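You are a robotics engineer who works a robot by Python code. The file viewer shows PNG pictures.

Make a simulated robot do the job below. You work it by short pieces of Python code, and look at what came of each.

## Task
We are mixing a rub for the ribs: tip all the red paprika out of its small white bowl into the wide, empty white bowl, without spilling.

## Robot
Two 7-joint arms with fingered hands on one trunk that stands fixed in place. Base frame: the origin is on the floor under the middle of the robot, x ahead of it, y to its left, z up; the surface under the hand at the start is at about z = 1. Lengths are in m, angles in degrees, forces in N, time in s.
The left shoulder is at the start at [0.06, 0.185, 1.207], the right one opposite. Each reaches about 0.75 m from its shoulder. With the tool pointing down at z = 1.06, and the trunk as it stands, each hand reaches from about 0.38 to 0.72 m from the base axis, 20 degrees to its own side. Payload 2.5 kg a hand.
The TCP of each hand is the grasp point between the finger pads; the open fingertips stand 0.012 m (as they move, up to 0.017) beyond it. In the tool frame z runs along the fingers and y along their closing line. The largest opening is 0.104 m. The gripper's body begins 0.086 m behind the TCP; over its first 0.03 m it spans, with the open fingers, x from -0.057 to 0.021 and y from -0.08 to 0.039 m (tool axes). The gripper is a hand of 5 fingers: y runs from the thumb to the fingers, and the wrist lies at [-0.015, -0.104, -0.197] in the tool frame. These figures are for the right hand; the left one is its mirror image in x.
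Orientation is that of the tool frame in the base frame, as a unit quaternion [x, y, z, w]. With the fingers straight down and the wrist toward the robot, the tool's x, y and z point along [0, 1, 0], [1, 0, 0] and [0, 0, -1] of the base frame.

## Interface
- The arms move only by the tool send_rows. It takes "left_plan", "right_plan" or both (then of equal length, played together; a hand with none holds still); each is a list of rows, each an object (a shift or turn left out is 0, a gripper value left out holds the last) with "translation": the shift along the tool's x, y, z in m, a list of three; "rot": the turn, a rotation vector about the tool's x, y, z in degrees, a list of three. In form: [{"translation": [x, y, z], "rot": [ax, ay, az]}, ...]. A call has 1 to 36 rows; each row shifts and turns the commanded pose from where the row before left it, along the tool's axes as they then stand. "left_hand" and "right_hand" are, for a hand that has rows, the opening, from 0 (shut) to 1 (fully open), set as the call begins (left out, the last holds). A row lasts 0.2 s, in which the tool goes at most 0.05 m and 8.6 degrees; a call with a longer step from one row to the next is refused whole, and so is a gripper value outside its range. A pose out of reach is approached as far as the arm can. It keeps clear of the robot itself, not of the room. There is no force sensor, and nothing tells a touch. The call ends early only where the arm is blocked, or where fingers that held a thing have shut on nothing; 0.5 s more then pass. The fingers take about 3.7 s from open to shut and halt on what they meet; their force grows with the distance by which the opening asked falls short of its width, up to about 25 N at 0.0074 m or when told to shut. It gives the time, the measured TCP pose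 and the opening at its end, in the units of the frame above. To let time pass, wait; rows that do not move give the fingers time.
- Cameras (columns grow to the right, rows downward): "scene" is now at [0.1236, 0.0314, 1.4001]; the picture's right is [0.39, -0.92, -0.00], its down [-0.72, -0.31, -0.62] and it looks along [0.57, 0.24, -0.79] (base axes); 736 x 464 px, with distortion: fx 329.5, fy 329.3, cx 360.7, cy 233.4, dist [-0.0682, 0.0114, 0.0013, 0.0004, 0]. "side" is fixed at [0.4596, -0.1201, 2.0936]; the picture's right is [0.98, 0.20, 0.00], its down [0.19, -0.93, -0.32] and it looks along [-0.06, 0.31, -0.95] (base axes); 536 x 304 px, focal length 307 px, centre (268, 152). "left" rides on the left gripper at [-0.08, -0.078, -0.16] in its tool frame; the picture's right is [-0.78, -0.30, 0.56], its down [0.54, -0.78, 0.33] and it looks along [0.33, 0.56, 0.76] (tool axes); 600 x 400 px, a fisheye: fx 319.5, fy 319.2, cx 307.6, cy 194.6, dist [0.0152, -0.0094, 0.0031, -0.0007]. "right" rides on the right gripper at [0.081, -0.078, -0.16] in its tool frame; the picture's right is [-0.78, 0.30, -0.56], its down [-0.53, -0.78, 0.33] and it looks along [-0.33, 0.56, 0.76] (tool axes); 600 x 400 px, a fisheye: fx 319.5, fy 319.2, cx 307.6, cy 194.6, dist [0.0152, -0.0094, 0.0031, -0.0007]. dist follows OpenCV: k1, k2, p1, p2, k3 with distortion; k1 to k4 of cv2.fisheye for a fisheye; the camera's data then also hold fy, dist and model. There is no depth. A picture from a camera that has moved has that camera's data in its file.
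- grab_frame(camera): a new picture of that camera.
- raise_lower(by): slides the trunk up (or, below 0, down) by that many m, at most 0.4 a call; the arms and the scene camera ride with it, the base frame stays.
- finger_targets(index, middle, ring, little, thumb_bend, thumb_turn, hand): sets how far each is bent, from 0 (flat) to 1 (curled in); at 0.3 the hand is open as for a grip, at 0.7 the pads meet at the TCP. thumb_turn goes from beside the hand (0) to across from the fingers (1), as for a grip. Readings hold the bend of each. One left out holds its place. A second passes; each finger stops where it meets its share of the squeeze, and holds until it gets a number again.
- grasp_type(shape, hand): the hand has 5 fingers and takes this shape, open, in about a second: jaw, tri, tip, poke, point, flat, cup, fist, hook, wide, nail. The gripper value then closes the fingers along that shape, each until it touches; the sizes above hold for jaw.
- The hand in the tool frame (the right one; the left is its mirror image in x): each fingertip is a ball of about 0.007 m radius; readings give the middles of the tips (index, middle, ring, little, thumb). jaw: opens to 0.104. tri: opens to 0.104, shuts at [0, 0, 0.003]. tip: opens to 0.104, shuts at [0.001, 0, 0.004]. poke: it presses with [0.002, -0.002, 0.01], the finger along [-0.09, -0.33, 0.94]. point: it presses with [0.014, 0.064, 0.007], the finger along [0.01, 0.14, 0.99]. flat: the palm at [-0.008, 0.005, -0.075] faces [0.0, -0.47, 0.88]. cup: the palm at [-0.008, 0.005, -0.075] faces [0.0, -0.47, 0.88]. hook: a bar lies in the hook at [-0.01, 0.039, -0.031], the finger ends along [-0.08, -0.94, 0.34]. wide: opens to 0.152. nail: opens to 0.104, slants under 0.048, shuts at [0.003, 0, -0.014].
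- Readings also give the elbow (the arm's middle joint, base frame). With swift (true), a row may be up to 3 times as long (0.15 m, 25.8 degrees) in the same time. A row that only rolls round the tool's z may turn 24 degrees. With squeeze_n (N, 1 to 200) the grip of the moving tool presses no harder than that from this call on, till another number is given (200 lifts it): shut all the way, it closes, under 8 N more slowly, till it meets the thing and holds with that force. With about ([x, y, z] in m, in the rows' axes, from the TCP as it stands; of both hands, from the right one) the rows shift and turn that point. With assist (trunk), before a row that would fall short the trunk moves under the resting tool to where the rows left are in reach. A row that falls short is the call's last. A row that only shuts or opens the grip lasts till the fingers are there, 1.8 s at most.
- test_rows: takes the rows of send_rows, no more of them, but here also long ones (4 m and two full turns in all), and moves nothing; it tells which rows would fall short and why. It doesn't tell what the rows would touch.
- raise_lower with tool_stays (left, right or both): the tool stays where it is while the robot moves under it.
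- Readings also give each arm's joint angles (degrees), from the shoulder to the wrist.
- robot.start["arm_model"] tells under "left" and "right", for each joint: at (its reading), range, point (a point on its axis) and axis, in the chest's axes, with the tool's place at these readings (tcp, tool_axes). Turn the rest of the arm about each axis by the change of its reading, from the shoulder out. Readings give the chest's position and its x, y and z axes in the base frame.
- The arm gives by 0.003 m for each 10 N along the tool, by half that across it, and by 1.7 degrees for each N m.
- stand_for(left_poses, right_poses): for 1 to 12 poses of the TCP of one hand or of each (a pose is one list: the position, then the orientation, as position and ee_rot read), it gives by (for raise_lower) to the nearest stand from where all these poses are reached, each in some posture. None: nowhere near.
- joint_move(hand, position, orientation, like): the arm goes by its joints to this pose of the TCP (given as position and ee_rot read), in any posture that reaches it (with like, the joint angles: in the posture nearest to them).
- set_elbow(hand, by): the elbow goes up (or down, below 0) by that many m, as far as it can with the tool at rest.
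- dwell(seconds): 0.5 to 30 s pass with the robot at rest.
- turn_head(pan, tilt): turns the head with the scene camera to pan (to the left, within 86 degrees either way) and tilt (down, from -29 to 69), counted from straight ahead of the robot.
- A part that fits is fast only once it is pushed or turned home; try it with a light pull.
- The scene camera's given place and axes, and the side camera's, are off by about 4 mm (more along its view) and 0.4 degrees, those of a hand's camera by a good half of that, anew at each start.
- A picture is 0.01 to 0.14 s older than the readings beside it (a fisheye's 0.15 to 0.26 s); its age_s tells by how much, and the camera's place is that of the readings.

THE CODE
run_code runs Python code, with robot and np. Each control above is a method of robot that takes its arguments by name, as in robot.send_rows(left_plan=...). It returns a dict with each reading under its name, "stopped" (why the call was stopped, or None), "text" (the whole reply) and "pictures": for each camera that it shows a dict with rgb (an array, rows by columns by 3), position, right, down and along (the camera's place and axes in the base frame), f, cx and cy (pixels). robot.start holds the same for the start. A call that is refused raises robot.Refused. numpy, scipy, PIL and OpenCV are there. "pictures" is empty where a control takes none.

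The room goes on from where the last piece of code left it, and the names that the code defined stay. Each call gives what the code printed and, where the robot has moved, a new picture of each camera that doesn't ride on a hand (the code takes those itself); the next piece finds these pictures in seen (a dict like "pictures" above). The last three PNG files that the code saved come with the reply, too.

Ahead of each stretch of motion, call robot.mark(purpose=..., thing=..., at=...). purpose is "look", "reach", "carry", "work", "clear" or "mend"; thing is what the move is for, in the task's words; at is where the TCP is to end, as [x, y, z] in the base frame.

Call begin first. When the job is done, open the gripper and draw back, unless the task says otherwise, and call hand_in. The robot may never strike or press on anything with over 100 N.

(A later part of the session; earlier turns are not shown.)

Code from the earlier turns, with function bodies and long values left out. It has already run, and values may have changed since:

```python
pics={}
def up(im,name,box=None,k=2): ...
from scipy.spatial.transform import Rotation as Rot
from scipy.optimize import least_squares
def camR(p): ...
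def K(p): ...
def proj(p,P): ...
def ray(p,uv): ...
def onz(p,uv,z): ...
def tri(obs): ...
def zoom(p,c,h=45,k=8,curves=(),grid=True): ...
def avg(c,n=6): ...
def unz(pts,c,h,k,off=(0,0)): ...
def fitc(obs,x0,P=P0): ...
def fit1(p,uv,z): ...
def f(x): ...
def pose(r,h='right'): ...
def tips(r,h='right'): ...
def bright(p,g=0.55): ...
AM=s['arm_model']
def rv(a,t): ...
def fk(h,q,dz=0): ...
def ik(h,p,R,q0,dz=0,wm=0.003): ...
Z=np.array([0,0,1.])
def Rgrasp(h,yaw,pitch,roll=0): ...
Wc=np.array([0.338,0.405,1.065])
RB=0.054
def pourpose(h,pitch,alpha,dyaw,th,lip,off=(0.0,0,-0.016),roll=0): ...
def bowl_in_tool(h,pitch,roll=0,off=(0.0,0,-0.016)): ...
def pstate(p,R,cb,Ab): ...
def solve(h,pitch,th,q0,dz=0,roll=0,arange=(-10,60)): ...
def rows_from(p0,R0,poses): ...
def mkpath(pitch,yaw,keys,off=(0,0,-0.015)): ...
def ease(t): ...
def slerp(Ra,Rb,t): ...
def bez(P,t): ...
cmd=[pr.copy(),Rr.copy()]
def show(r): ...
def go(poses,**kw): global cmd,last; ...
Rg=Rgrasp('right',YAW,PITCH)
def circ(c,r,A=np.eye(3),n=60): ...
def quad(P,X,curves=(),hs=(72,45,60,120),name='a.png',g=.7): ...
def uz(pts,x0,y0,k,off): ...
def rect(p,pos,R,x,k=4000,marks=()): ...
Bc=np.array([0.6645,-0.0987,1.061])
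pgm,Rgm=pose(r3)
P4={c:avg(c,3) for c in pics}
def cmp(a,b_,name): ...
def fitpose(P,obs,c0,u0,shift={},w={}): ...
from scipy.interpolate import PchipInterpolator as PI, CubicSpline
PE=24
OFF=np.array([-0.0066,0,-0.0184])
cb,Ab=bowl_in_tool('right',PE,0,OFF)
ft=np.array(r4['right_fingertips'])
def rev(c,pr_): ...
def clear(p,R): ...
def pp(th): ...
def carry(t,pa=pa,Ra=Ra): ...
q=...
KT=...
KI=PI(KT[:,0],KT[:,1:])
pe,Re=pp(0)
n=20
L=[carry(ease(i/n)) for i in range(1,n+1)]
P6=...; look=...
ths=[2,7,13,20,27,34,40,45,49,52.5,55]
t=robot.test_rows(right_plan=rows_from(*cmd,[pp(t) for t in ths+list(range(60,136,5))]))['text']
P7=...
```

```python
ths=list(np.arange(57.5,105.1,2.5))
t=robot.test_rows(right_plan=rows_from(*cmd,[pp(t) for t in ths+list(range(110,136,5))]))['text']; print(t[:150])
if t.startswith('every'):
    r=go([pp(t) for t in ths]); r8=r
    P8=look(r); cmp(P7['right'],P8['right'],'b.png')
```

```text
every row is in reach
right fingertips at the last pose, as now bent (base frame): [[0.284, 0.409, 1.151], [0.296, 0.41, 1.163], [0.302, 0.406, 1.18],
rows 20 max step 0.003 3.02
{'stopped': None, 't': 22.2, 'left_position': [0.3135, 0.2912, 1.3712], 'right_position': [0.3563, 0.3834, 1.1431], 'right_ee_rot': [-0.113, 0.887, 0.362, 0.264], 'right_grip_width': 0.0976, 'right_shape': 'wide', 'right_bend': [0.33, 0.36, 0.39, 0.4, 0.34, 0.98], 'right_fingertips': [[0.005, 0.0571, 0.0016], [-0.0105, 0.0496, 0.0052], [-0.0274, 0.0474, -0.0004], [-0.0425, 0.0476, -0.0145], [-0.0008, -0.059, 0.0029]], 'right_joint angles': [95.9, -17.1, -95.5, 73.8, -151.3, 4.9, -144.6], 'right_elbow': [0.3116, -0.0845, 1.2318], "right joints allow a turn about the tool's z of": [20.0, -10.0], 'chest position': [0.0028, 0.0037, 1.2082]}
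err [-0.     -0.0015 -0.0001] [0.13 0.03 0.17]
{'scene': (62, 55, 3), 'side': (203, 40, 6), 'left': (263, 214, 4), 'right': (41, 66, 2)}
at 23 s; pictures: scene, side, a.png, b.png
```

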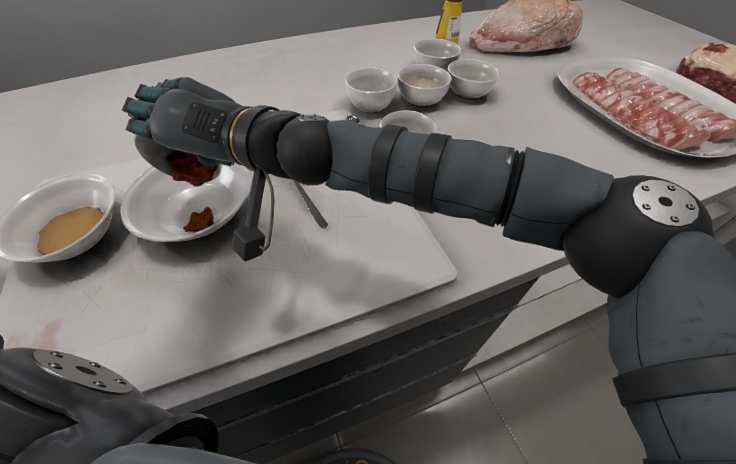

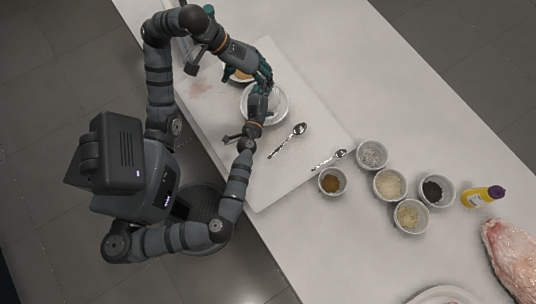

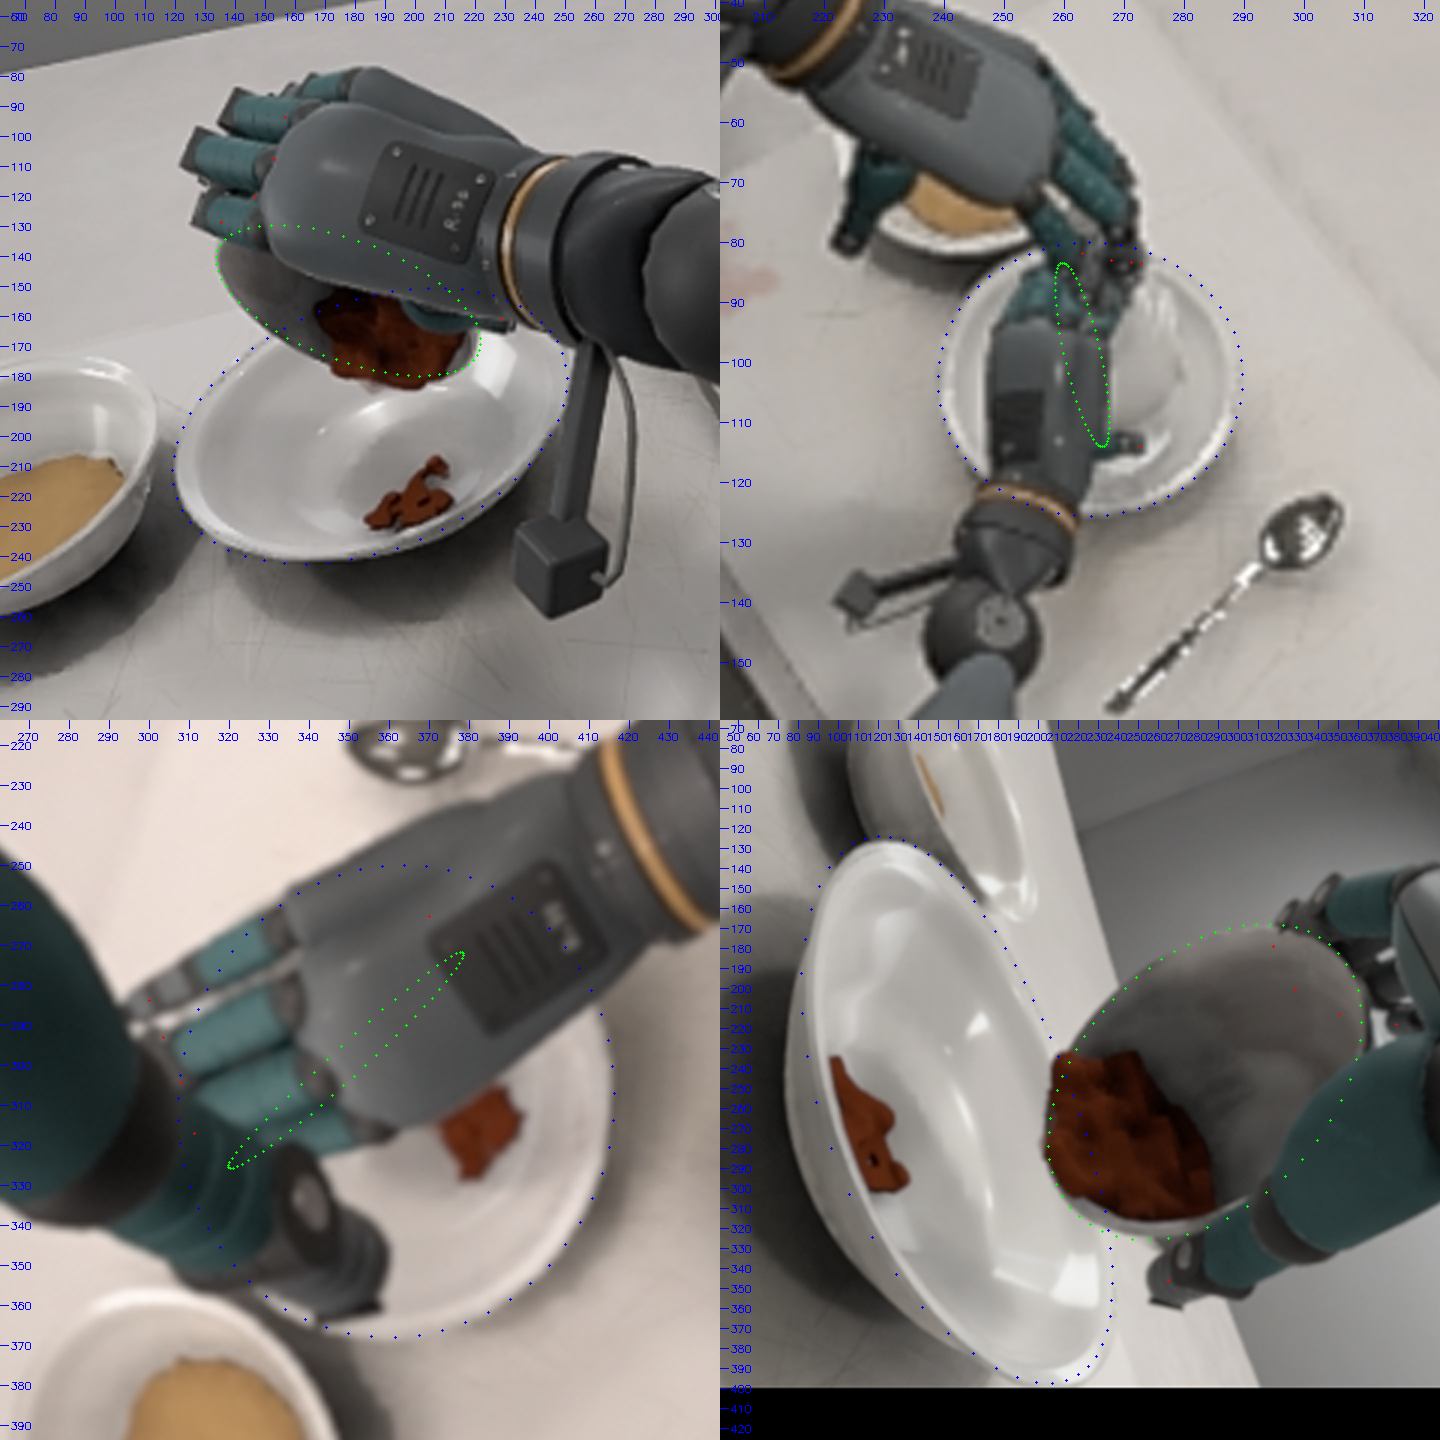

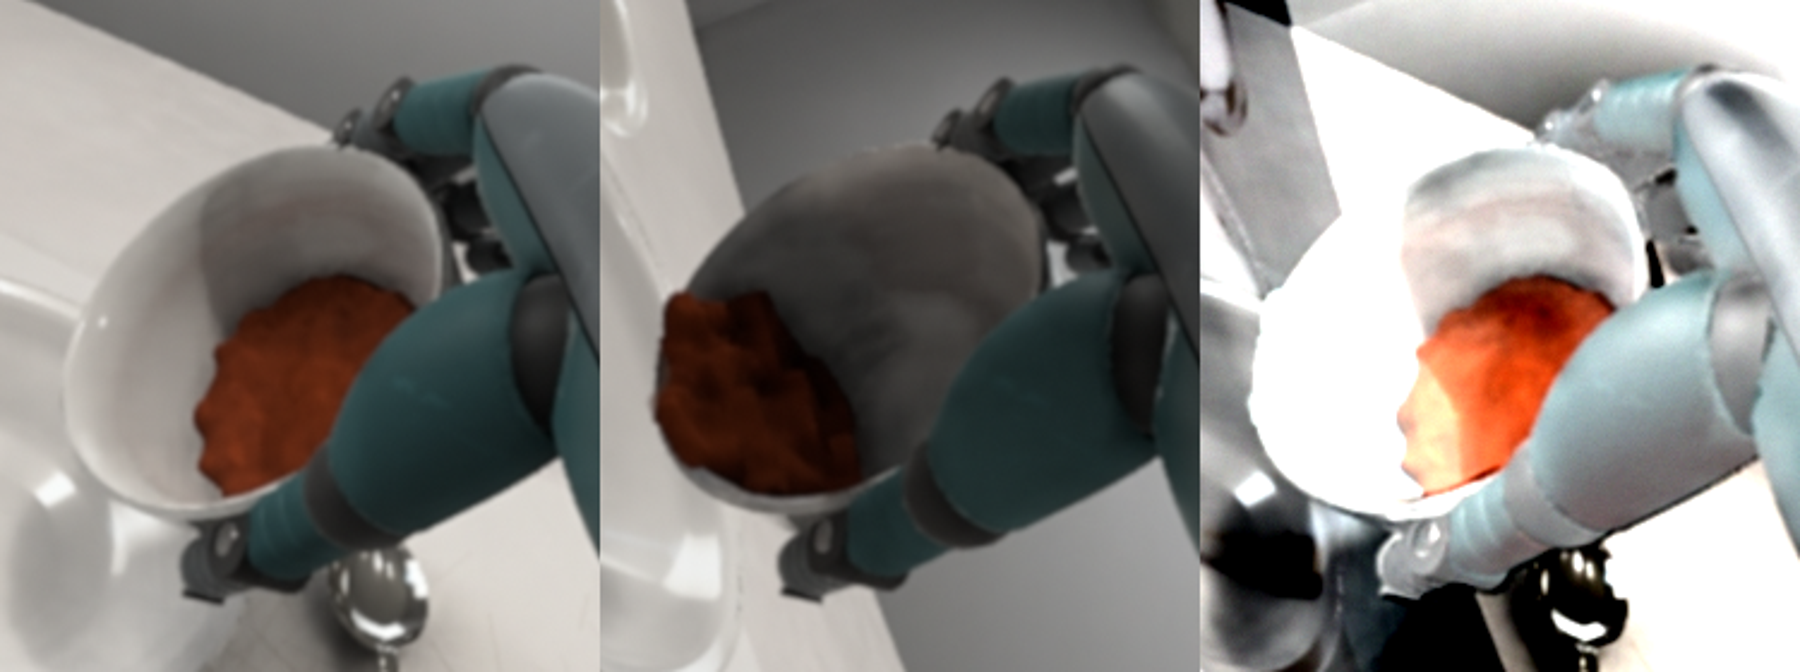

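```python
print('landing',onz(P8['scene'],(199,222),1.022)-Wc)
q8=np.array(r8['right_joint angles'])
def solve2(th,q0,lipoff):
    rg=np.array(AM['right']['range']); rg[1,0]=-20
    def f(q):
        p,R,pts=fk('right',q); c,t,lip,al,dy=pstate(p,R,cb,Ab)
        mg=np.minimum(q-rg[:,0],rg[:,1]-q); cam=p+R@[.081,-.078,-.16]
        return np.r_[lip-Wc-lipoff,(t-th)*.004,max(0,1.075-cam[2]),0.005*np.exp(-mg/6),2e-5*(q-q0)]
    r=least_squares(f,np.clip(q0,rg[:,0]+.1,rg[:,1]-.1),bounds=(rg[:,0],rg[:,1]),x_scale=30); q=r.x
    p,R,pts=fk('right',q); c,t,lip,al,dy=pstate(p,R,cb,Ab)
    print(q.round(),round(t),(lip-Wc).round(3),'al',round(al),'dy',round(dy),pts[3].round(2),clear(p,R)); return q
q=q8
for th in (115,125,135,145,155): q=solve2(th,q,np.array([.018,-.013,.016]))
k105=KI(105); print(k105)
KT2=np.array([[105,*k105],[115,34,204,.018,-.015,.014],[125,29,210,.020,-.012,.014],[135,22,217,.020,-.010,.016],[145,12,226,.020,-.008,.02],[155,-5,240,.018,-.006,.028]])
KI2=PI(KT2[:,0],KT2[:,1:])
def pp2(th):
    if th<=105: return pp(th)
    k=KI2(th); return pourpose('right',PE,k[0],k[1],th,Wc+k[2:],OFF)
print(robot.test_rows(right_plan=rows_from(*cmd,[pp2(t) for t in np.arange(107.5,155.1,2.5)]))['text'][:300])
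for t in (115,125,135,145,155): print(t,clear(*pp2(t)))
```

```text
landing [[-0.01781408 -0.01894872 -0.043     ]]
[  86.  -16.  -92.   71. -153.   -6. -161.] 115 [ 0.018 -0.013  0.016] al 42 dy 203 [ 0.31 -0.09  1.19] {'wide': 0.036, 'cumin': 0.255, 'sugar': 0.073, 'camz': 1.112, 'lefthand': 0.23}
[  94.  -16.  -98.   73. -155.   -9. -163.] 125 [ 0.018 -0.013  0.016] al 30 dy 213 [ 0.31 -0.09  1.22] {'wide': 0.041, 'cumin': 0.253, 'sugar': 0.072, 'camz': 1.109, 'lefthand': 0.238}
[ 106.  -16. -104.   79. -159.   -2. -167.] 135 [ 0.018 -0.013  0.016] al 5 dy 230 [ 0.31 -0.09  1.27] {'wide': 0.038, 'cumin': 0.25, 'sugar': 0.078, 'camz': 1.114, 'lefthand': 0.24}
[ 109.  -20. -103.   91. -164.   28. -172.] 144 [ 0.018 -0.015  0.018] al -20 dy 237 [ 0.3  -0.07  1.28] {'wide': 0.037, 'cumin': 0.254, 'sugar': 0.074, 'camz': 1.101, 'lefthand': 0.249}
[ 111.  -20. -102.   95. -164.   36. -172.] 146 [ 0.02  -0.023  0.032] al -25 dy 237 [ 0.29 -0.07  1.29] {'wide': 0.045, 'cumin': 0.251, 'sugar': 0.087, 'camz': 1.107, 'lefthand': 0.245}
[ 3.69400202e+01  1.97583515e+02  1.47943872e-02 -1.70267857e-02
  1.61625000e-02]
right hand would fall short: row 14 (row 14: joint 5, 7 at its end (1 is at the shoulder); short by 0.003 m and 4.0 degrees; another posture of the arm reaches the last pose; with assist the robot looks for a place from which the rows are in reach)
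right fingertips at the last pose, as now bent (bas
115 {'wide': 0.038, 'cumin': 0.252, 'sugar': 0.073, 'camz': 1.127, 'lefthand': 0.215}
125 {'wide': 0.04, 'cumin': 0.253, 'sugar': 0.07, 'camz': 1.109, 'lefthand': 0.236}
135 {'wide': 0.04, 'cumin': 0.254, 'sugar': 0.07, 'camz': 1.092, 'lefthand': 0.255}
145 {'wide': 0.041, 'cumin': 0.253, 'sugar': 0.073, 'camz': 1.075, 'lefthand': 0.274}
155 {'wide': 0.044, 'cumin': 0.24, 'sugar': 0.081, 'camz': 1.06, 'lefthand': 0.292}
at 23 s; pictures: scene, side
```

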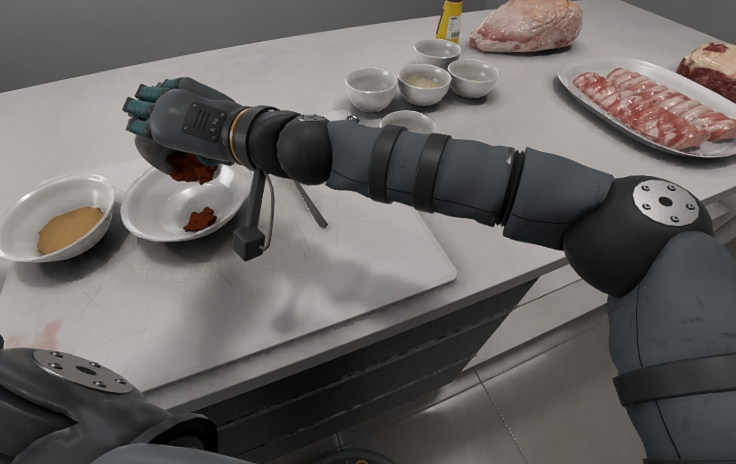

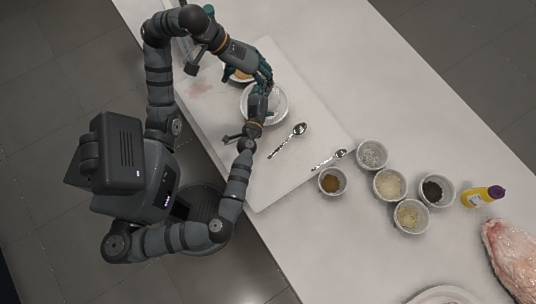

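```python
KT2=np.array([[105,*k105],[115,33,204.5,.018,-.015,.014],[125,27,212,.019,-.013,.014],[135,16,221,.018,-.012,.016]])
KI2=PI(KT2[:,0],KT2[:,1:])
L=[pp2(t) for t in np.arange(107,135.1,2)]
t=robot.test_rows(right_plan=rows_from(*cmd,L))['text']; print(t[:200])
if t.startswith('every'):
    robot.mark(purpose='work',thing='red paprika into the wide white bowl',at=L[-1][0].tolist())
    r=go(L+[L[-1]]*2); r9=r
    P9=look(r); cmp(P8['right'],P9['right'],'b.png')
```

```text
every row is in reach
right fingertips at the last pose, as now bent (base frame): [[0.29, 0.406, 1.142], [0.302, 0.407, 1.155], [0.308, 0.404, 1.172], [0.305, 0.395, 1.19], [0.382, 0.337, 1.125]]
rows 17 max step 0.0022 2.75
{'stopped': None, 't': 27.1, 'left_position': [0.3135, 0.2913, 1.3711], 'right_position': [0.3355, 0.3706, 1.1359], 'right_ee_rot': [-0.308, 0.756, 0.326, 0.477], 'right_grip_width': 0.1025, 'right_shape': 'wide', 'right_bend': [0.32, 0.37, 0.39, 0.4, 0.34, 0.98], 'right_fingertips': [[0.0059, 0.0584, 0.0023], [-0.0105, 0.0496, 0.0052], [-0.0274, 0.0474, -0.0004], [-0.0425, 0.0476, -0.0145], [-0.0002, -0.0602, 0.0014]], 'right_joint angles': [95.3, -13.7, -97.5, 81.9, -165.1, 2.0, -167.2], 'right_elbow': [0.3155, -0.103, 1.2297], "right joints allow a turn about the tool's z of": [10.0, -20.0], 'chest position': [0.0027, 0.0035, 1.2082]}
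err [ 0.0007 -0.0016 -0.0008] [ 0.17  0.17 -0.06]
{'scene': (66, 63, 3), 'side': (201, 43, 6), 'left': (271, 215, 4), 'right': (49, 45, 2)}
at 27 s; pictures: scene, side, a.png, b.png
```

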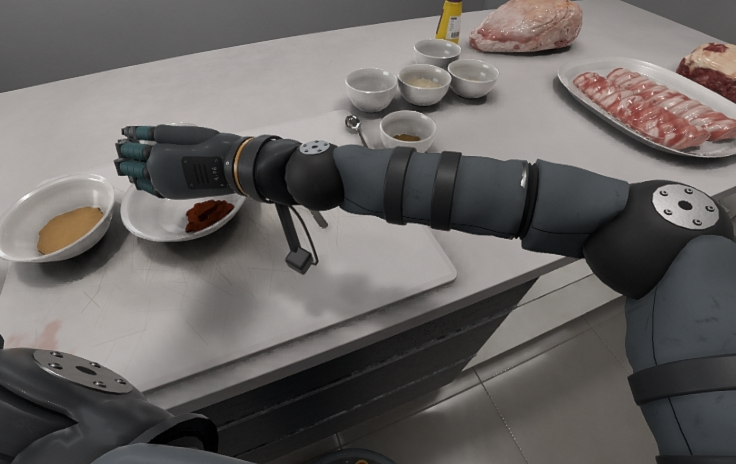

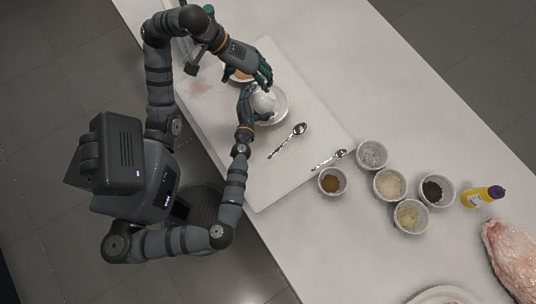

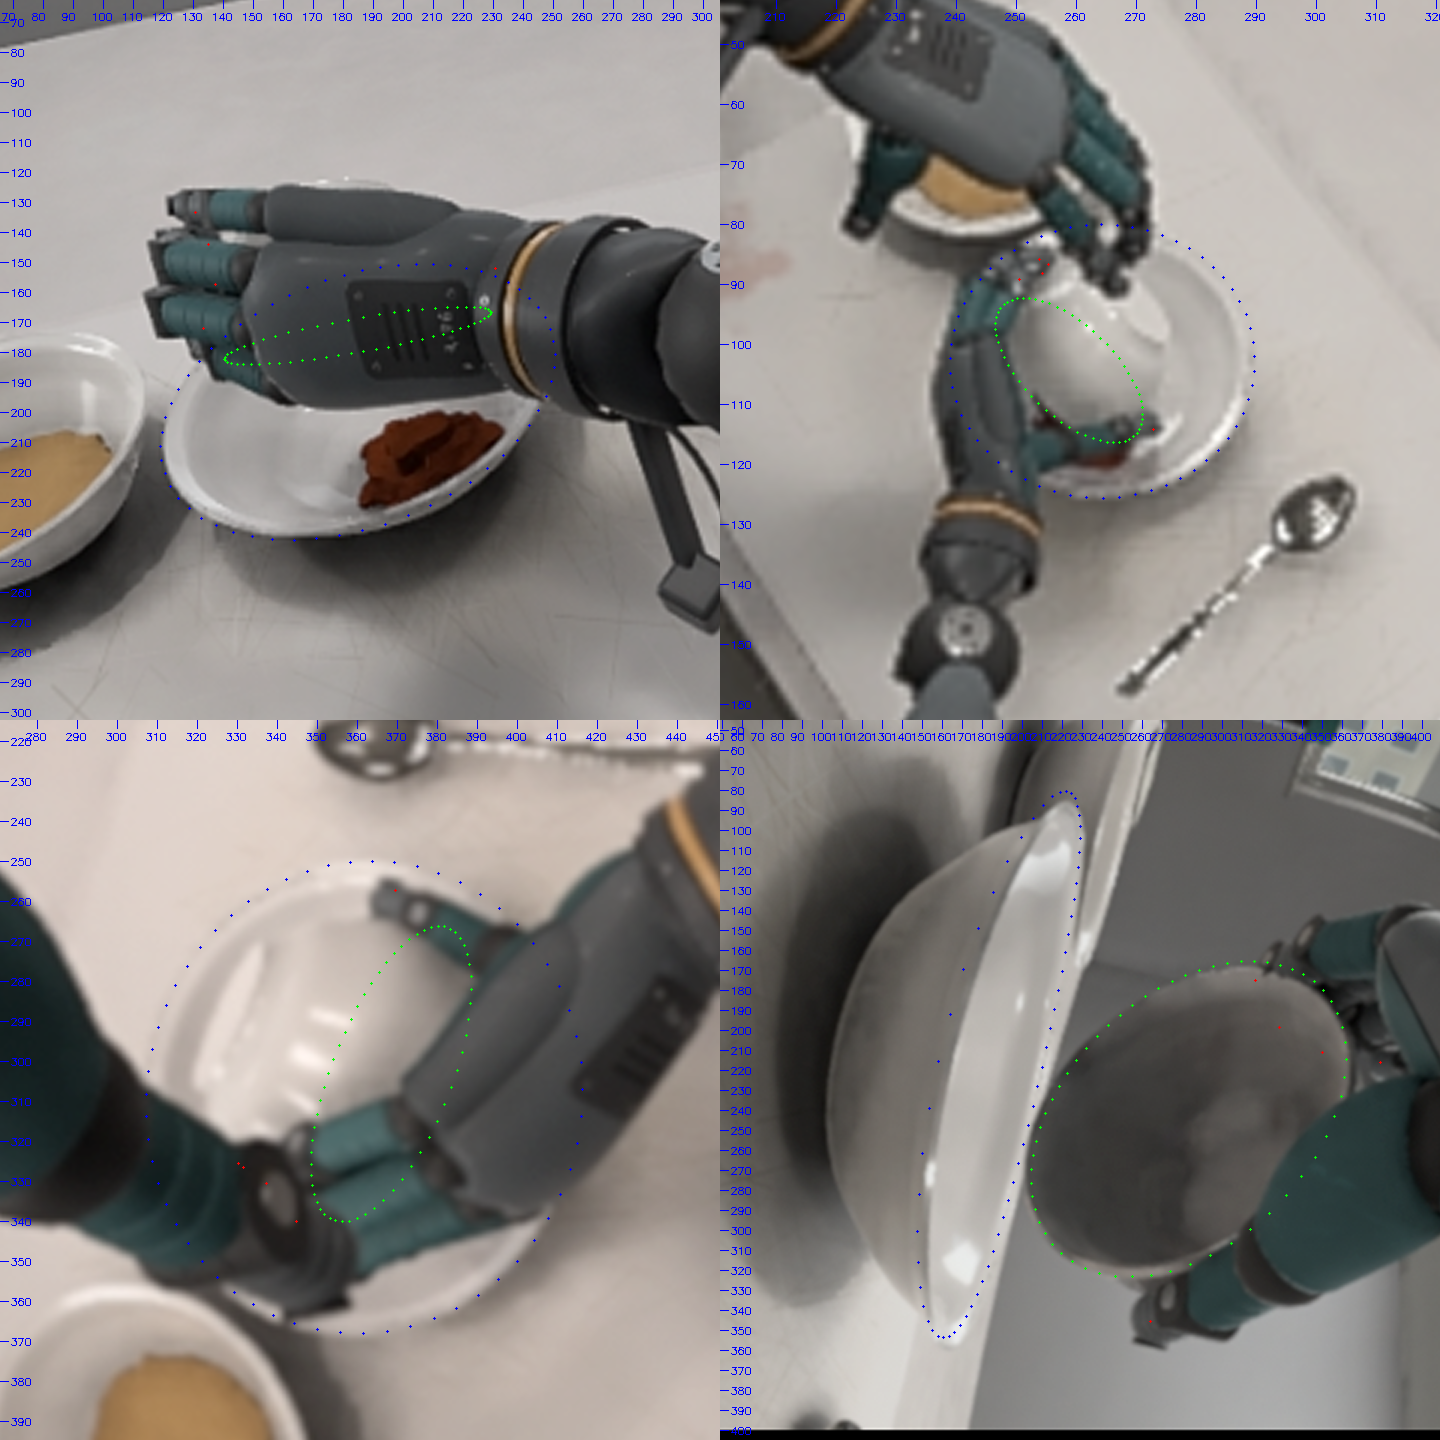

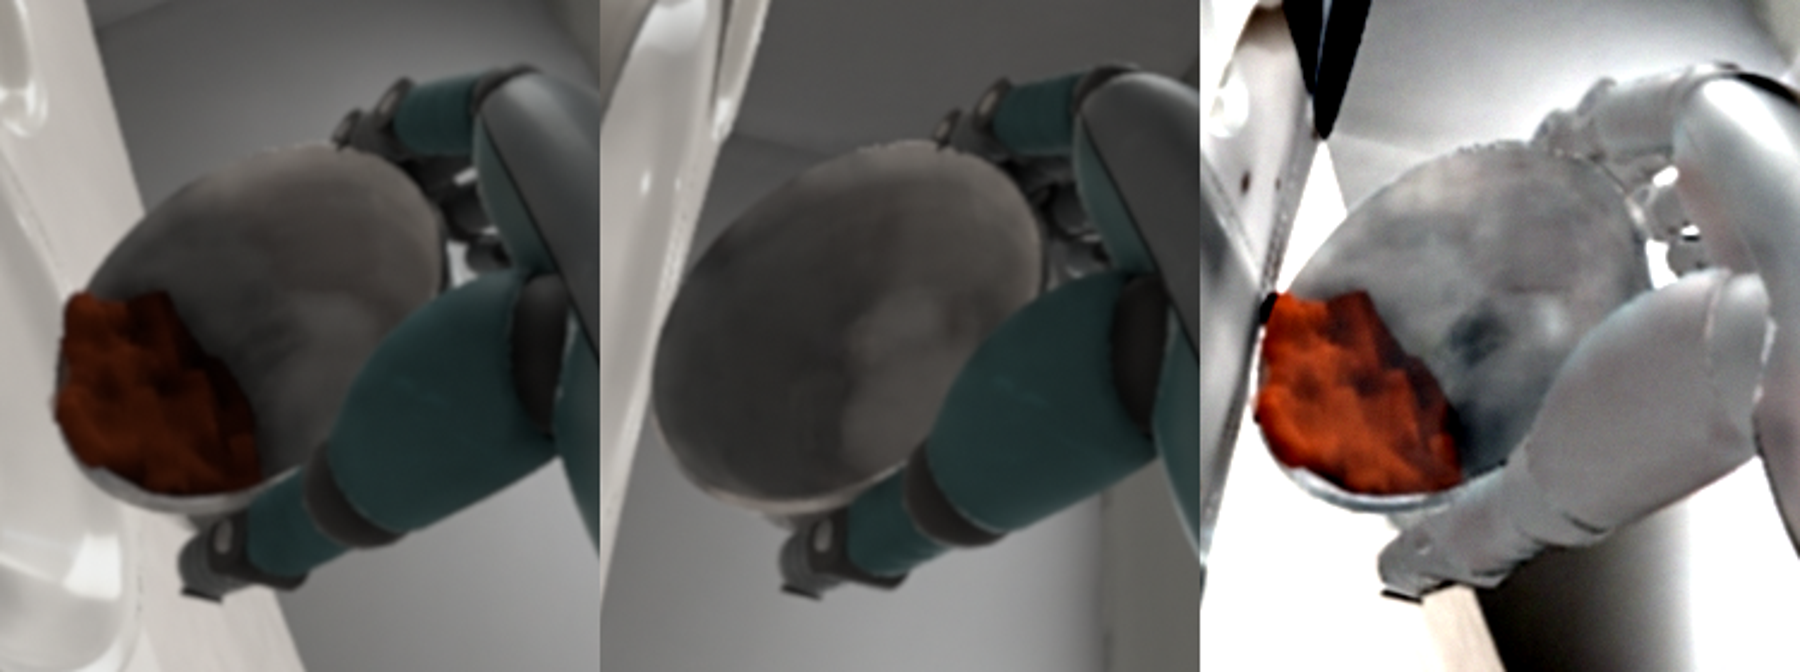

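```python
ths=[133,129,123.5,117.5,111,104.5,97.5,90.5,83.5,76.5,69,61.5,54,46.5,39,31.5,24,16.5,9.5,3.5,0]
L=[(pp2(t)[0]+[0,-.006*np.sin(np.pi*t/135),.008*min(1,(135-t)/50)],pp2(t)[1]) for t in ths]
t=robot.test_rows(right_plan=rows_from(*cmd,L))['text']; print(t[:100])
if t.startswith('every'):
    robot.mark(purpose='carry',thing='emptied small white bowl',at=L[-1][0].tolist())
    r=go(L); r10=r
    P10=look(r); cmp(P4['right'],P10['right'],'b.png')
```

```text
every row is in reach
right fingertips at the last pose, as now bent (base frame): [[0.473, 0.338, 1
rows 21 max step 0.0085 8.72
Traceback (most recent call last):
  File "code22", line 7, in <module>
    r=go(L); r10=r
  File "code10", line 16, in go
    r=robot.send_rows(right_plan=rows,**kw); last=r
Refused: row 12 steps farther than a row can; nothing moved
at 27 s; pictures: scene, side
```

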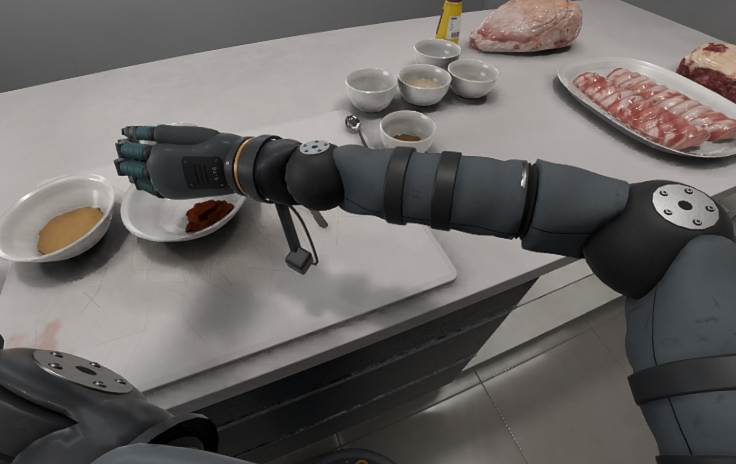

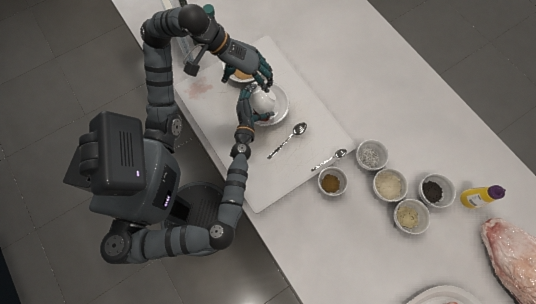

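```python
ths=[133,129,123.5,117.5,111,104.5,97.5,90.5,83.5,76.5,69.5,62.5,55.5,48.5,41.5,34,26.5,19,12,6,2,0]
L=[(pp2(t)[0]+[0,-.006*np.sin(np.pi*t/135),.008*min(1,(135-t)/50)],pp2(t)[1]) for t in ths]
t=robot.test_rows(right_plan=rows_from(*cmd,L))['text']; print(t[:100])
if t.startswith('every'):
    robot.mark(purpose='carry',thing='emptied small white bowl',at=L[-1][0].tolist())
    r=go(L); r10=r
    P10=look(r); cmp(P4['right'],P10['right'],'b.png')
```

```text
every row is in reach
right fingertips at the last pose, as now bent (base frame): [[0.473, 0.338, 1
rows 22 max step 0.0085 8.44
{'stopped': None, 't': 31.8, 'left_position': [0.3134, 0.2912, 1.3714], 'right_position': [0.4173, 0.3225, 1.1467], 'right_ee_rot': [0.535, 0.647, 0.346, -0.419], 'right_grip_width': 0.1031, 'right_shape': 'wide', 'right_bend': [0.33, 0.37, 0.39, 0.4, 0.34, 0.98], 'right_fingertips': [[0.0048, 0.0566, 0.0026], [-0.0115, 0.0491, 0.0047], [-0.0274, 0.0474, -0.0004], [-0.0425, 0.0476, -0.0145], [-0.0011, -0.0596, 0.0016]], 'right_joint angles': [88.4, -6.0, -86.2, 84.2, -142.4, 36.4, -50.9], 'right_elbow': [0.328, -0.1373, 1.1996], "right joints allow a turn about the tool's z of": [60.0, -90.0], 'chest position': [0.0029, 0.0027, 1.2044]}
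err [ 0.0003 -0.0018  0.0001] [-0.18  0.   -0.15]
{'scene': (90, 32, 3), 'side': (212, 46, 6), 'left': (265, 182, 4), 'right': (75, 130, 2)}
at 32 s; pictures: scene, side, a.png, b.png
```

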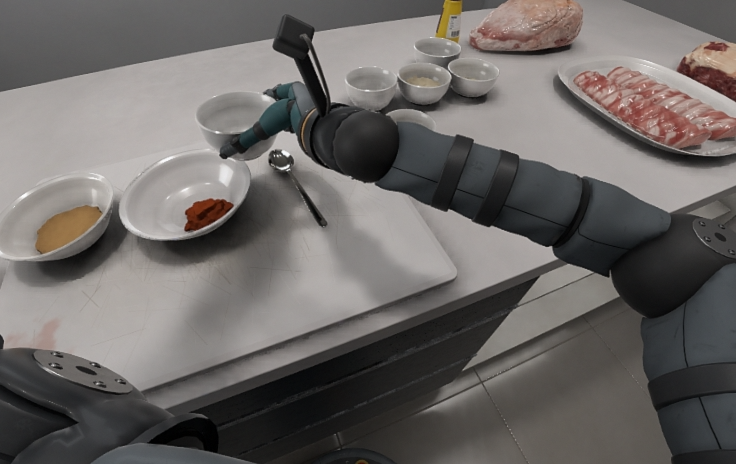

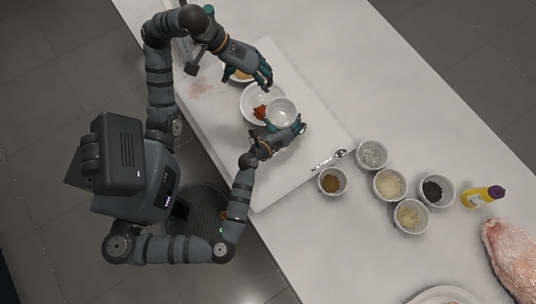

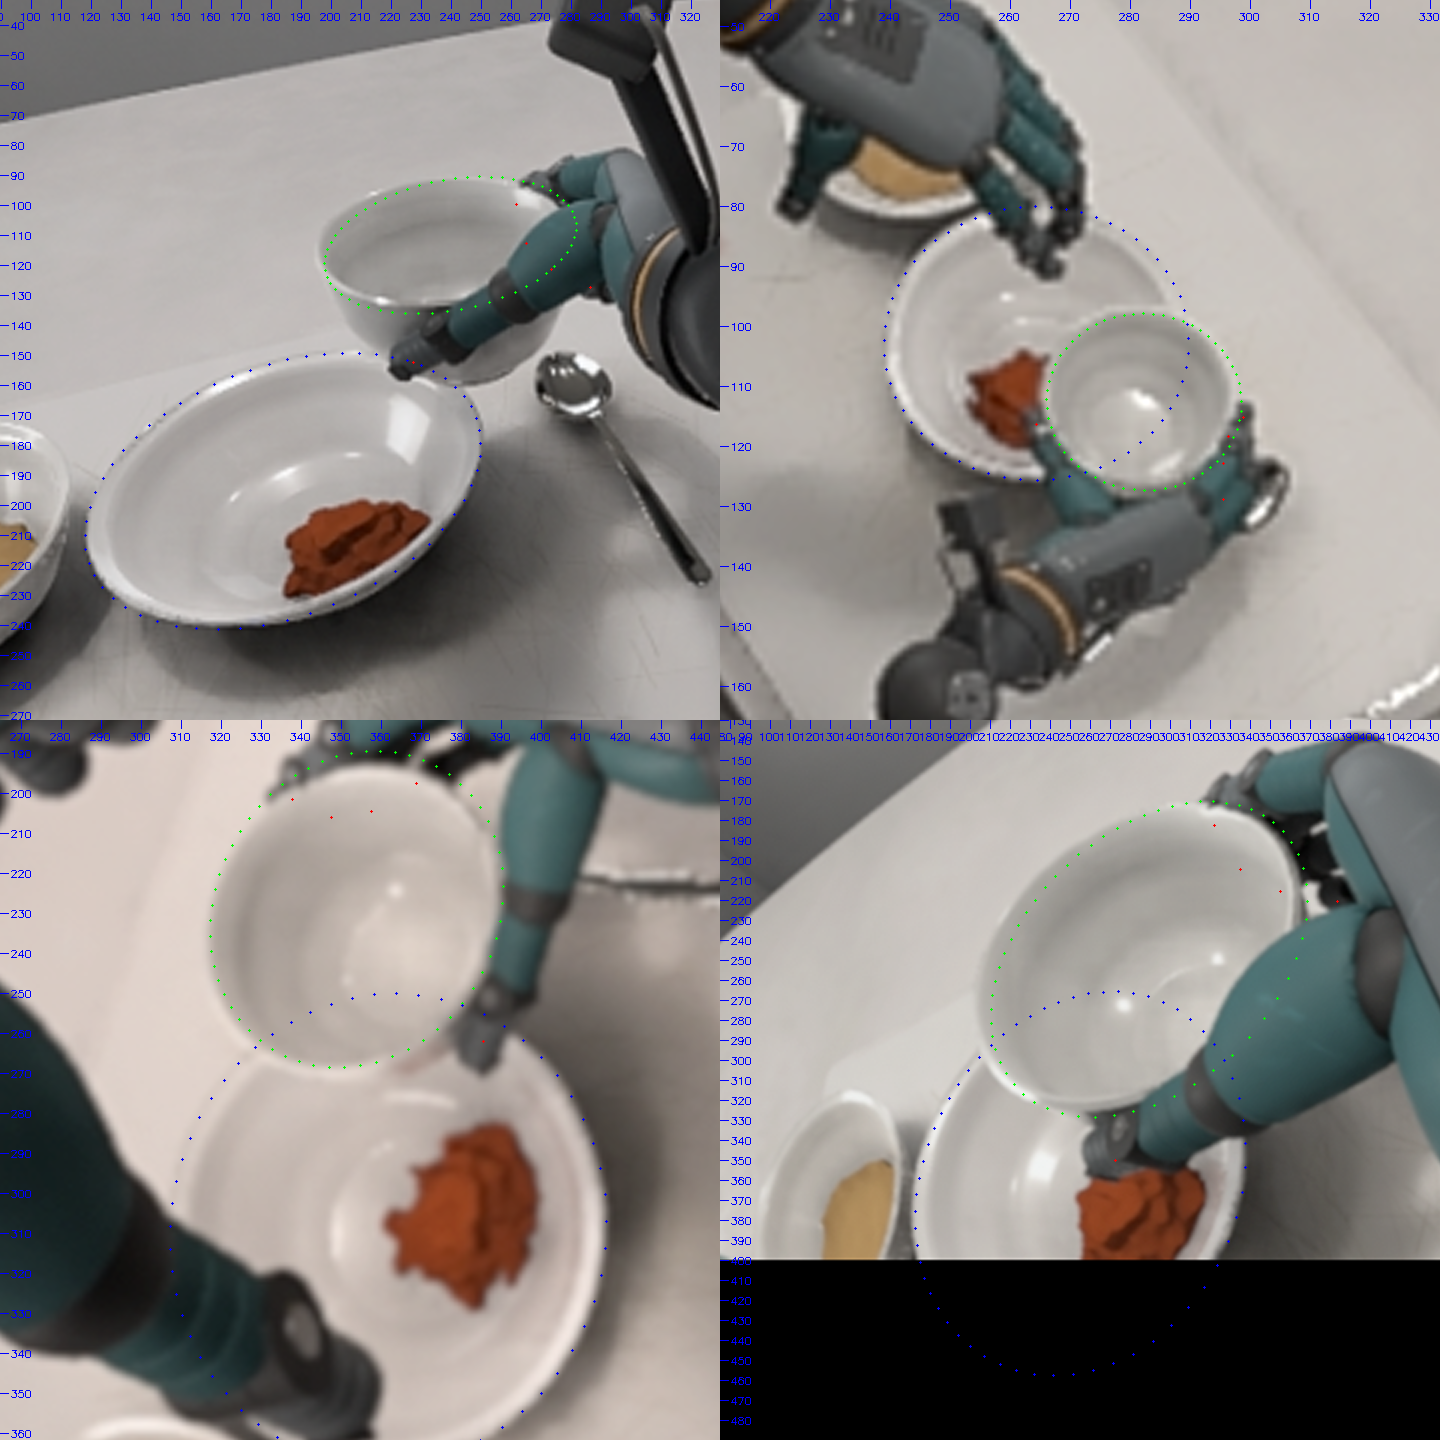

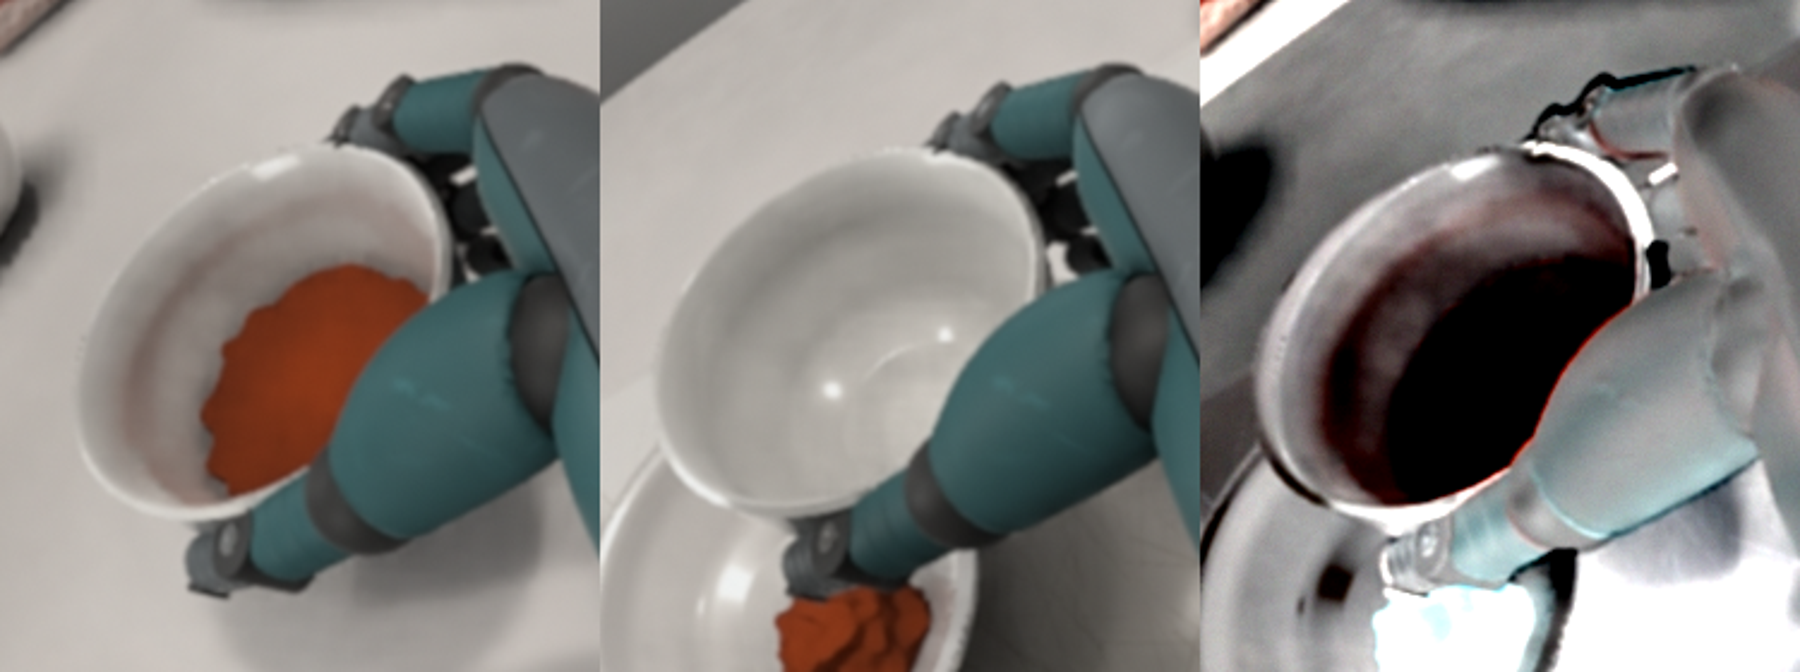

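```python
o10={'scene':uz([(319,250),(333,218),(375,192),(430,179),(490,178),(540,190),(568,205),(440,307),(390,308),(350,297),(326,277)],90,32,3,(0,0)),
'side':uz([(1045,395),(1058,350),(1095,318),(1140,308),(1190,320),(1225,352),(1238,395),(1228,440),(1195,474),(1140,488),(1090,476),(1057,442)],212,46,6,(720,0)),
'left':uz([(210,945),(222,875),(258,815),(315,778),(380,766),(440,785),(485,835),(500,905),(485,975),(445,1035),(390,1068),(325,1075),(265,1052),(225,1005)],265,182,4,(0,720)),
'right':uz([(977,995),(990,935),(1030,880),(1090,835),(1150,808),(1205,803),(1255,820),(1288,860),(1300,905),(1150,1105),(1095,1113),(1040,1103),(1000,1070),(982,1035)],75,130,2,(720,720))}
p10,R10=pose(r10); A10=R10@Ab
for S in ({},{'left':np.array([.0016,-.003,0]),'scene':np.array([-.0016,.001,0]),'right':np.array([-.0014,-.001,0])}):
    c10,u10,e=fitpose(P10,o10,p10+R10@cb,Z,S); print(e,(A10.T@(c10-p10)).round(4),np.degrees(A10.T@u10).round(1))
print('before',-OFF, 'tcp z at grasp',pgm[2])
```

```text
0.0015801973726034565 [0.0081 0.0015 0.0201] [-3.7 -1.6 57.2]
0.00144664053543821 [0.0071 0.002  0.0199] [-4.4 -1.9 57.1]
before [ 0.0066 -0.      0.0184] tcp z at grasp 1.0409
at 32 s; pictures: none, as the robot has not moved
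```

```python
cb2=Ab@np.array([.0075,.0018,.020]); ut=Ab@np.array([np.radians(-4),np.radians(-1.5),1]); ut/=np.linalg.norm(ut)
Rp=Rot.align_vectors([Z],[Rg@ut])[0].as_matrix()@Rg
pput=Bc-Rp@cb2+[0,0,-0.0008]; print(pput, (pput+Rp@ft[3]))
pa2=pput+[0,0,.018]; ps,Rs=cmd[0].copy(),cmd[1].copy()
n=19
ts=[ease(i/(n+1))/ease(n/(n+1)) for i in range(1,n+1)]
L=[(bez([ps,[.49,.15,1.158],pa2+[-.006,.012,.115],pa2],t),slerp(Rs,Rp,t)) for t in ts]+[(pput+[0,0,d],Rp) for d in (.011,.006,.003,.001,0)]
print(min(clear(*l)['cumin'] for l in L),min(clear(*l)['wide'] for l in L))
t=robot.test_rows(right_plan=rows_from(*cmd,L))['text']; print(t[:100])
if t.startswith('every'):
    robot.mark(purpose='carry',thing='emptied small white bowl',at=pput.tolist())
    r=go(L); r11=r
    P11={c:avg(c,3) for c in pics}
    quad(P11,Bc,[(circ(Bc,RB),(0,255,0)),(tips(r),(255,0,0))],hs=(60,45,45,120),name='a.png')
    cmp(P10['right'],P11['right'],'b.png')
```

```text
[ 0.66130113 -0.10729345  1.0408245 ] [ 0.68216318 -0.16187042  1.01135605]
0.053 0.034
every row is in reach
right fingertips at the last pose, as now bent (base frame): [[0.709, -0.139, 
rows 24 max step 0.0469 3.48
{'stopped': None, 't': 37.0, 'left_position': [0.3153, 0.2907, 1.3708], 'right_position': [0.6608, -0.1109, 1.0414], 'right_ee_rot': [0.758, 0.4, 0.462, -0.229], 'right_grip_width': 0.0969, 'right_shape': 'wide', 'right_bend': [0.34, 0.37, 0.39, 0.4, 0.34, 0.98], 'right_fingertips': [[0.0057, 0.056, 0.0014], [-0.0122, 0.0496, 0.0048], [-0.0274, 0.0474, -0.0004], [-0.0425, 0.0476, -0.0145], [-0.0008, -0.0574, 0.0011]], 'right_joint angles': [71.9, 42.3, -81.1, 84.5, -159.5, 31.3, -46.1], 'right_elbow': [0.2668, -0.3528, 1.1465], "right joints allow a turn about the tool's z of": [90.0, -90.0], 'chest position': [0.0021, 0.0005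, 1.2071]}
err [-0.0005 -0.0036  0.0006] [ 0.16  0.14 -0.14]
{'scene': (496, 90, 6), 'side': (287, 216, 8), 'left': (452, -23, 8), 'right': (149, 119, 3)}
at 37 s; pictures: scene, side, a.png, b.png
```

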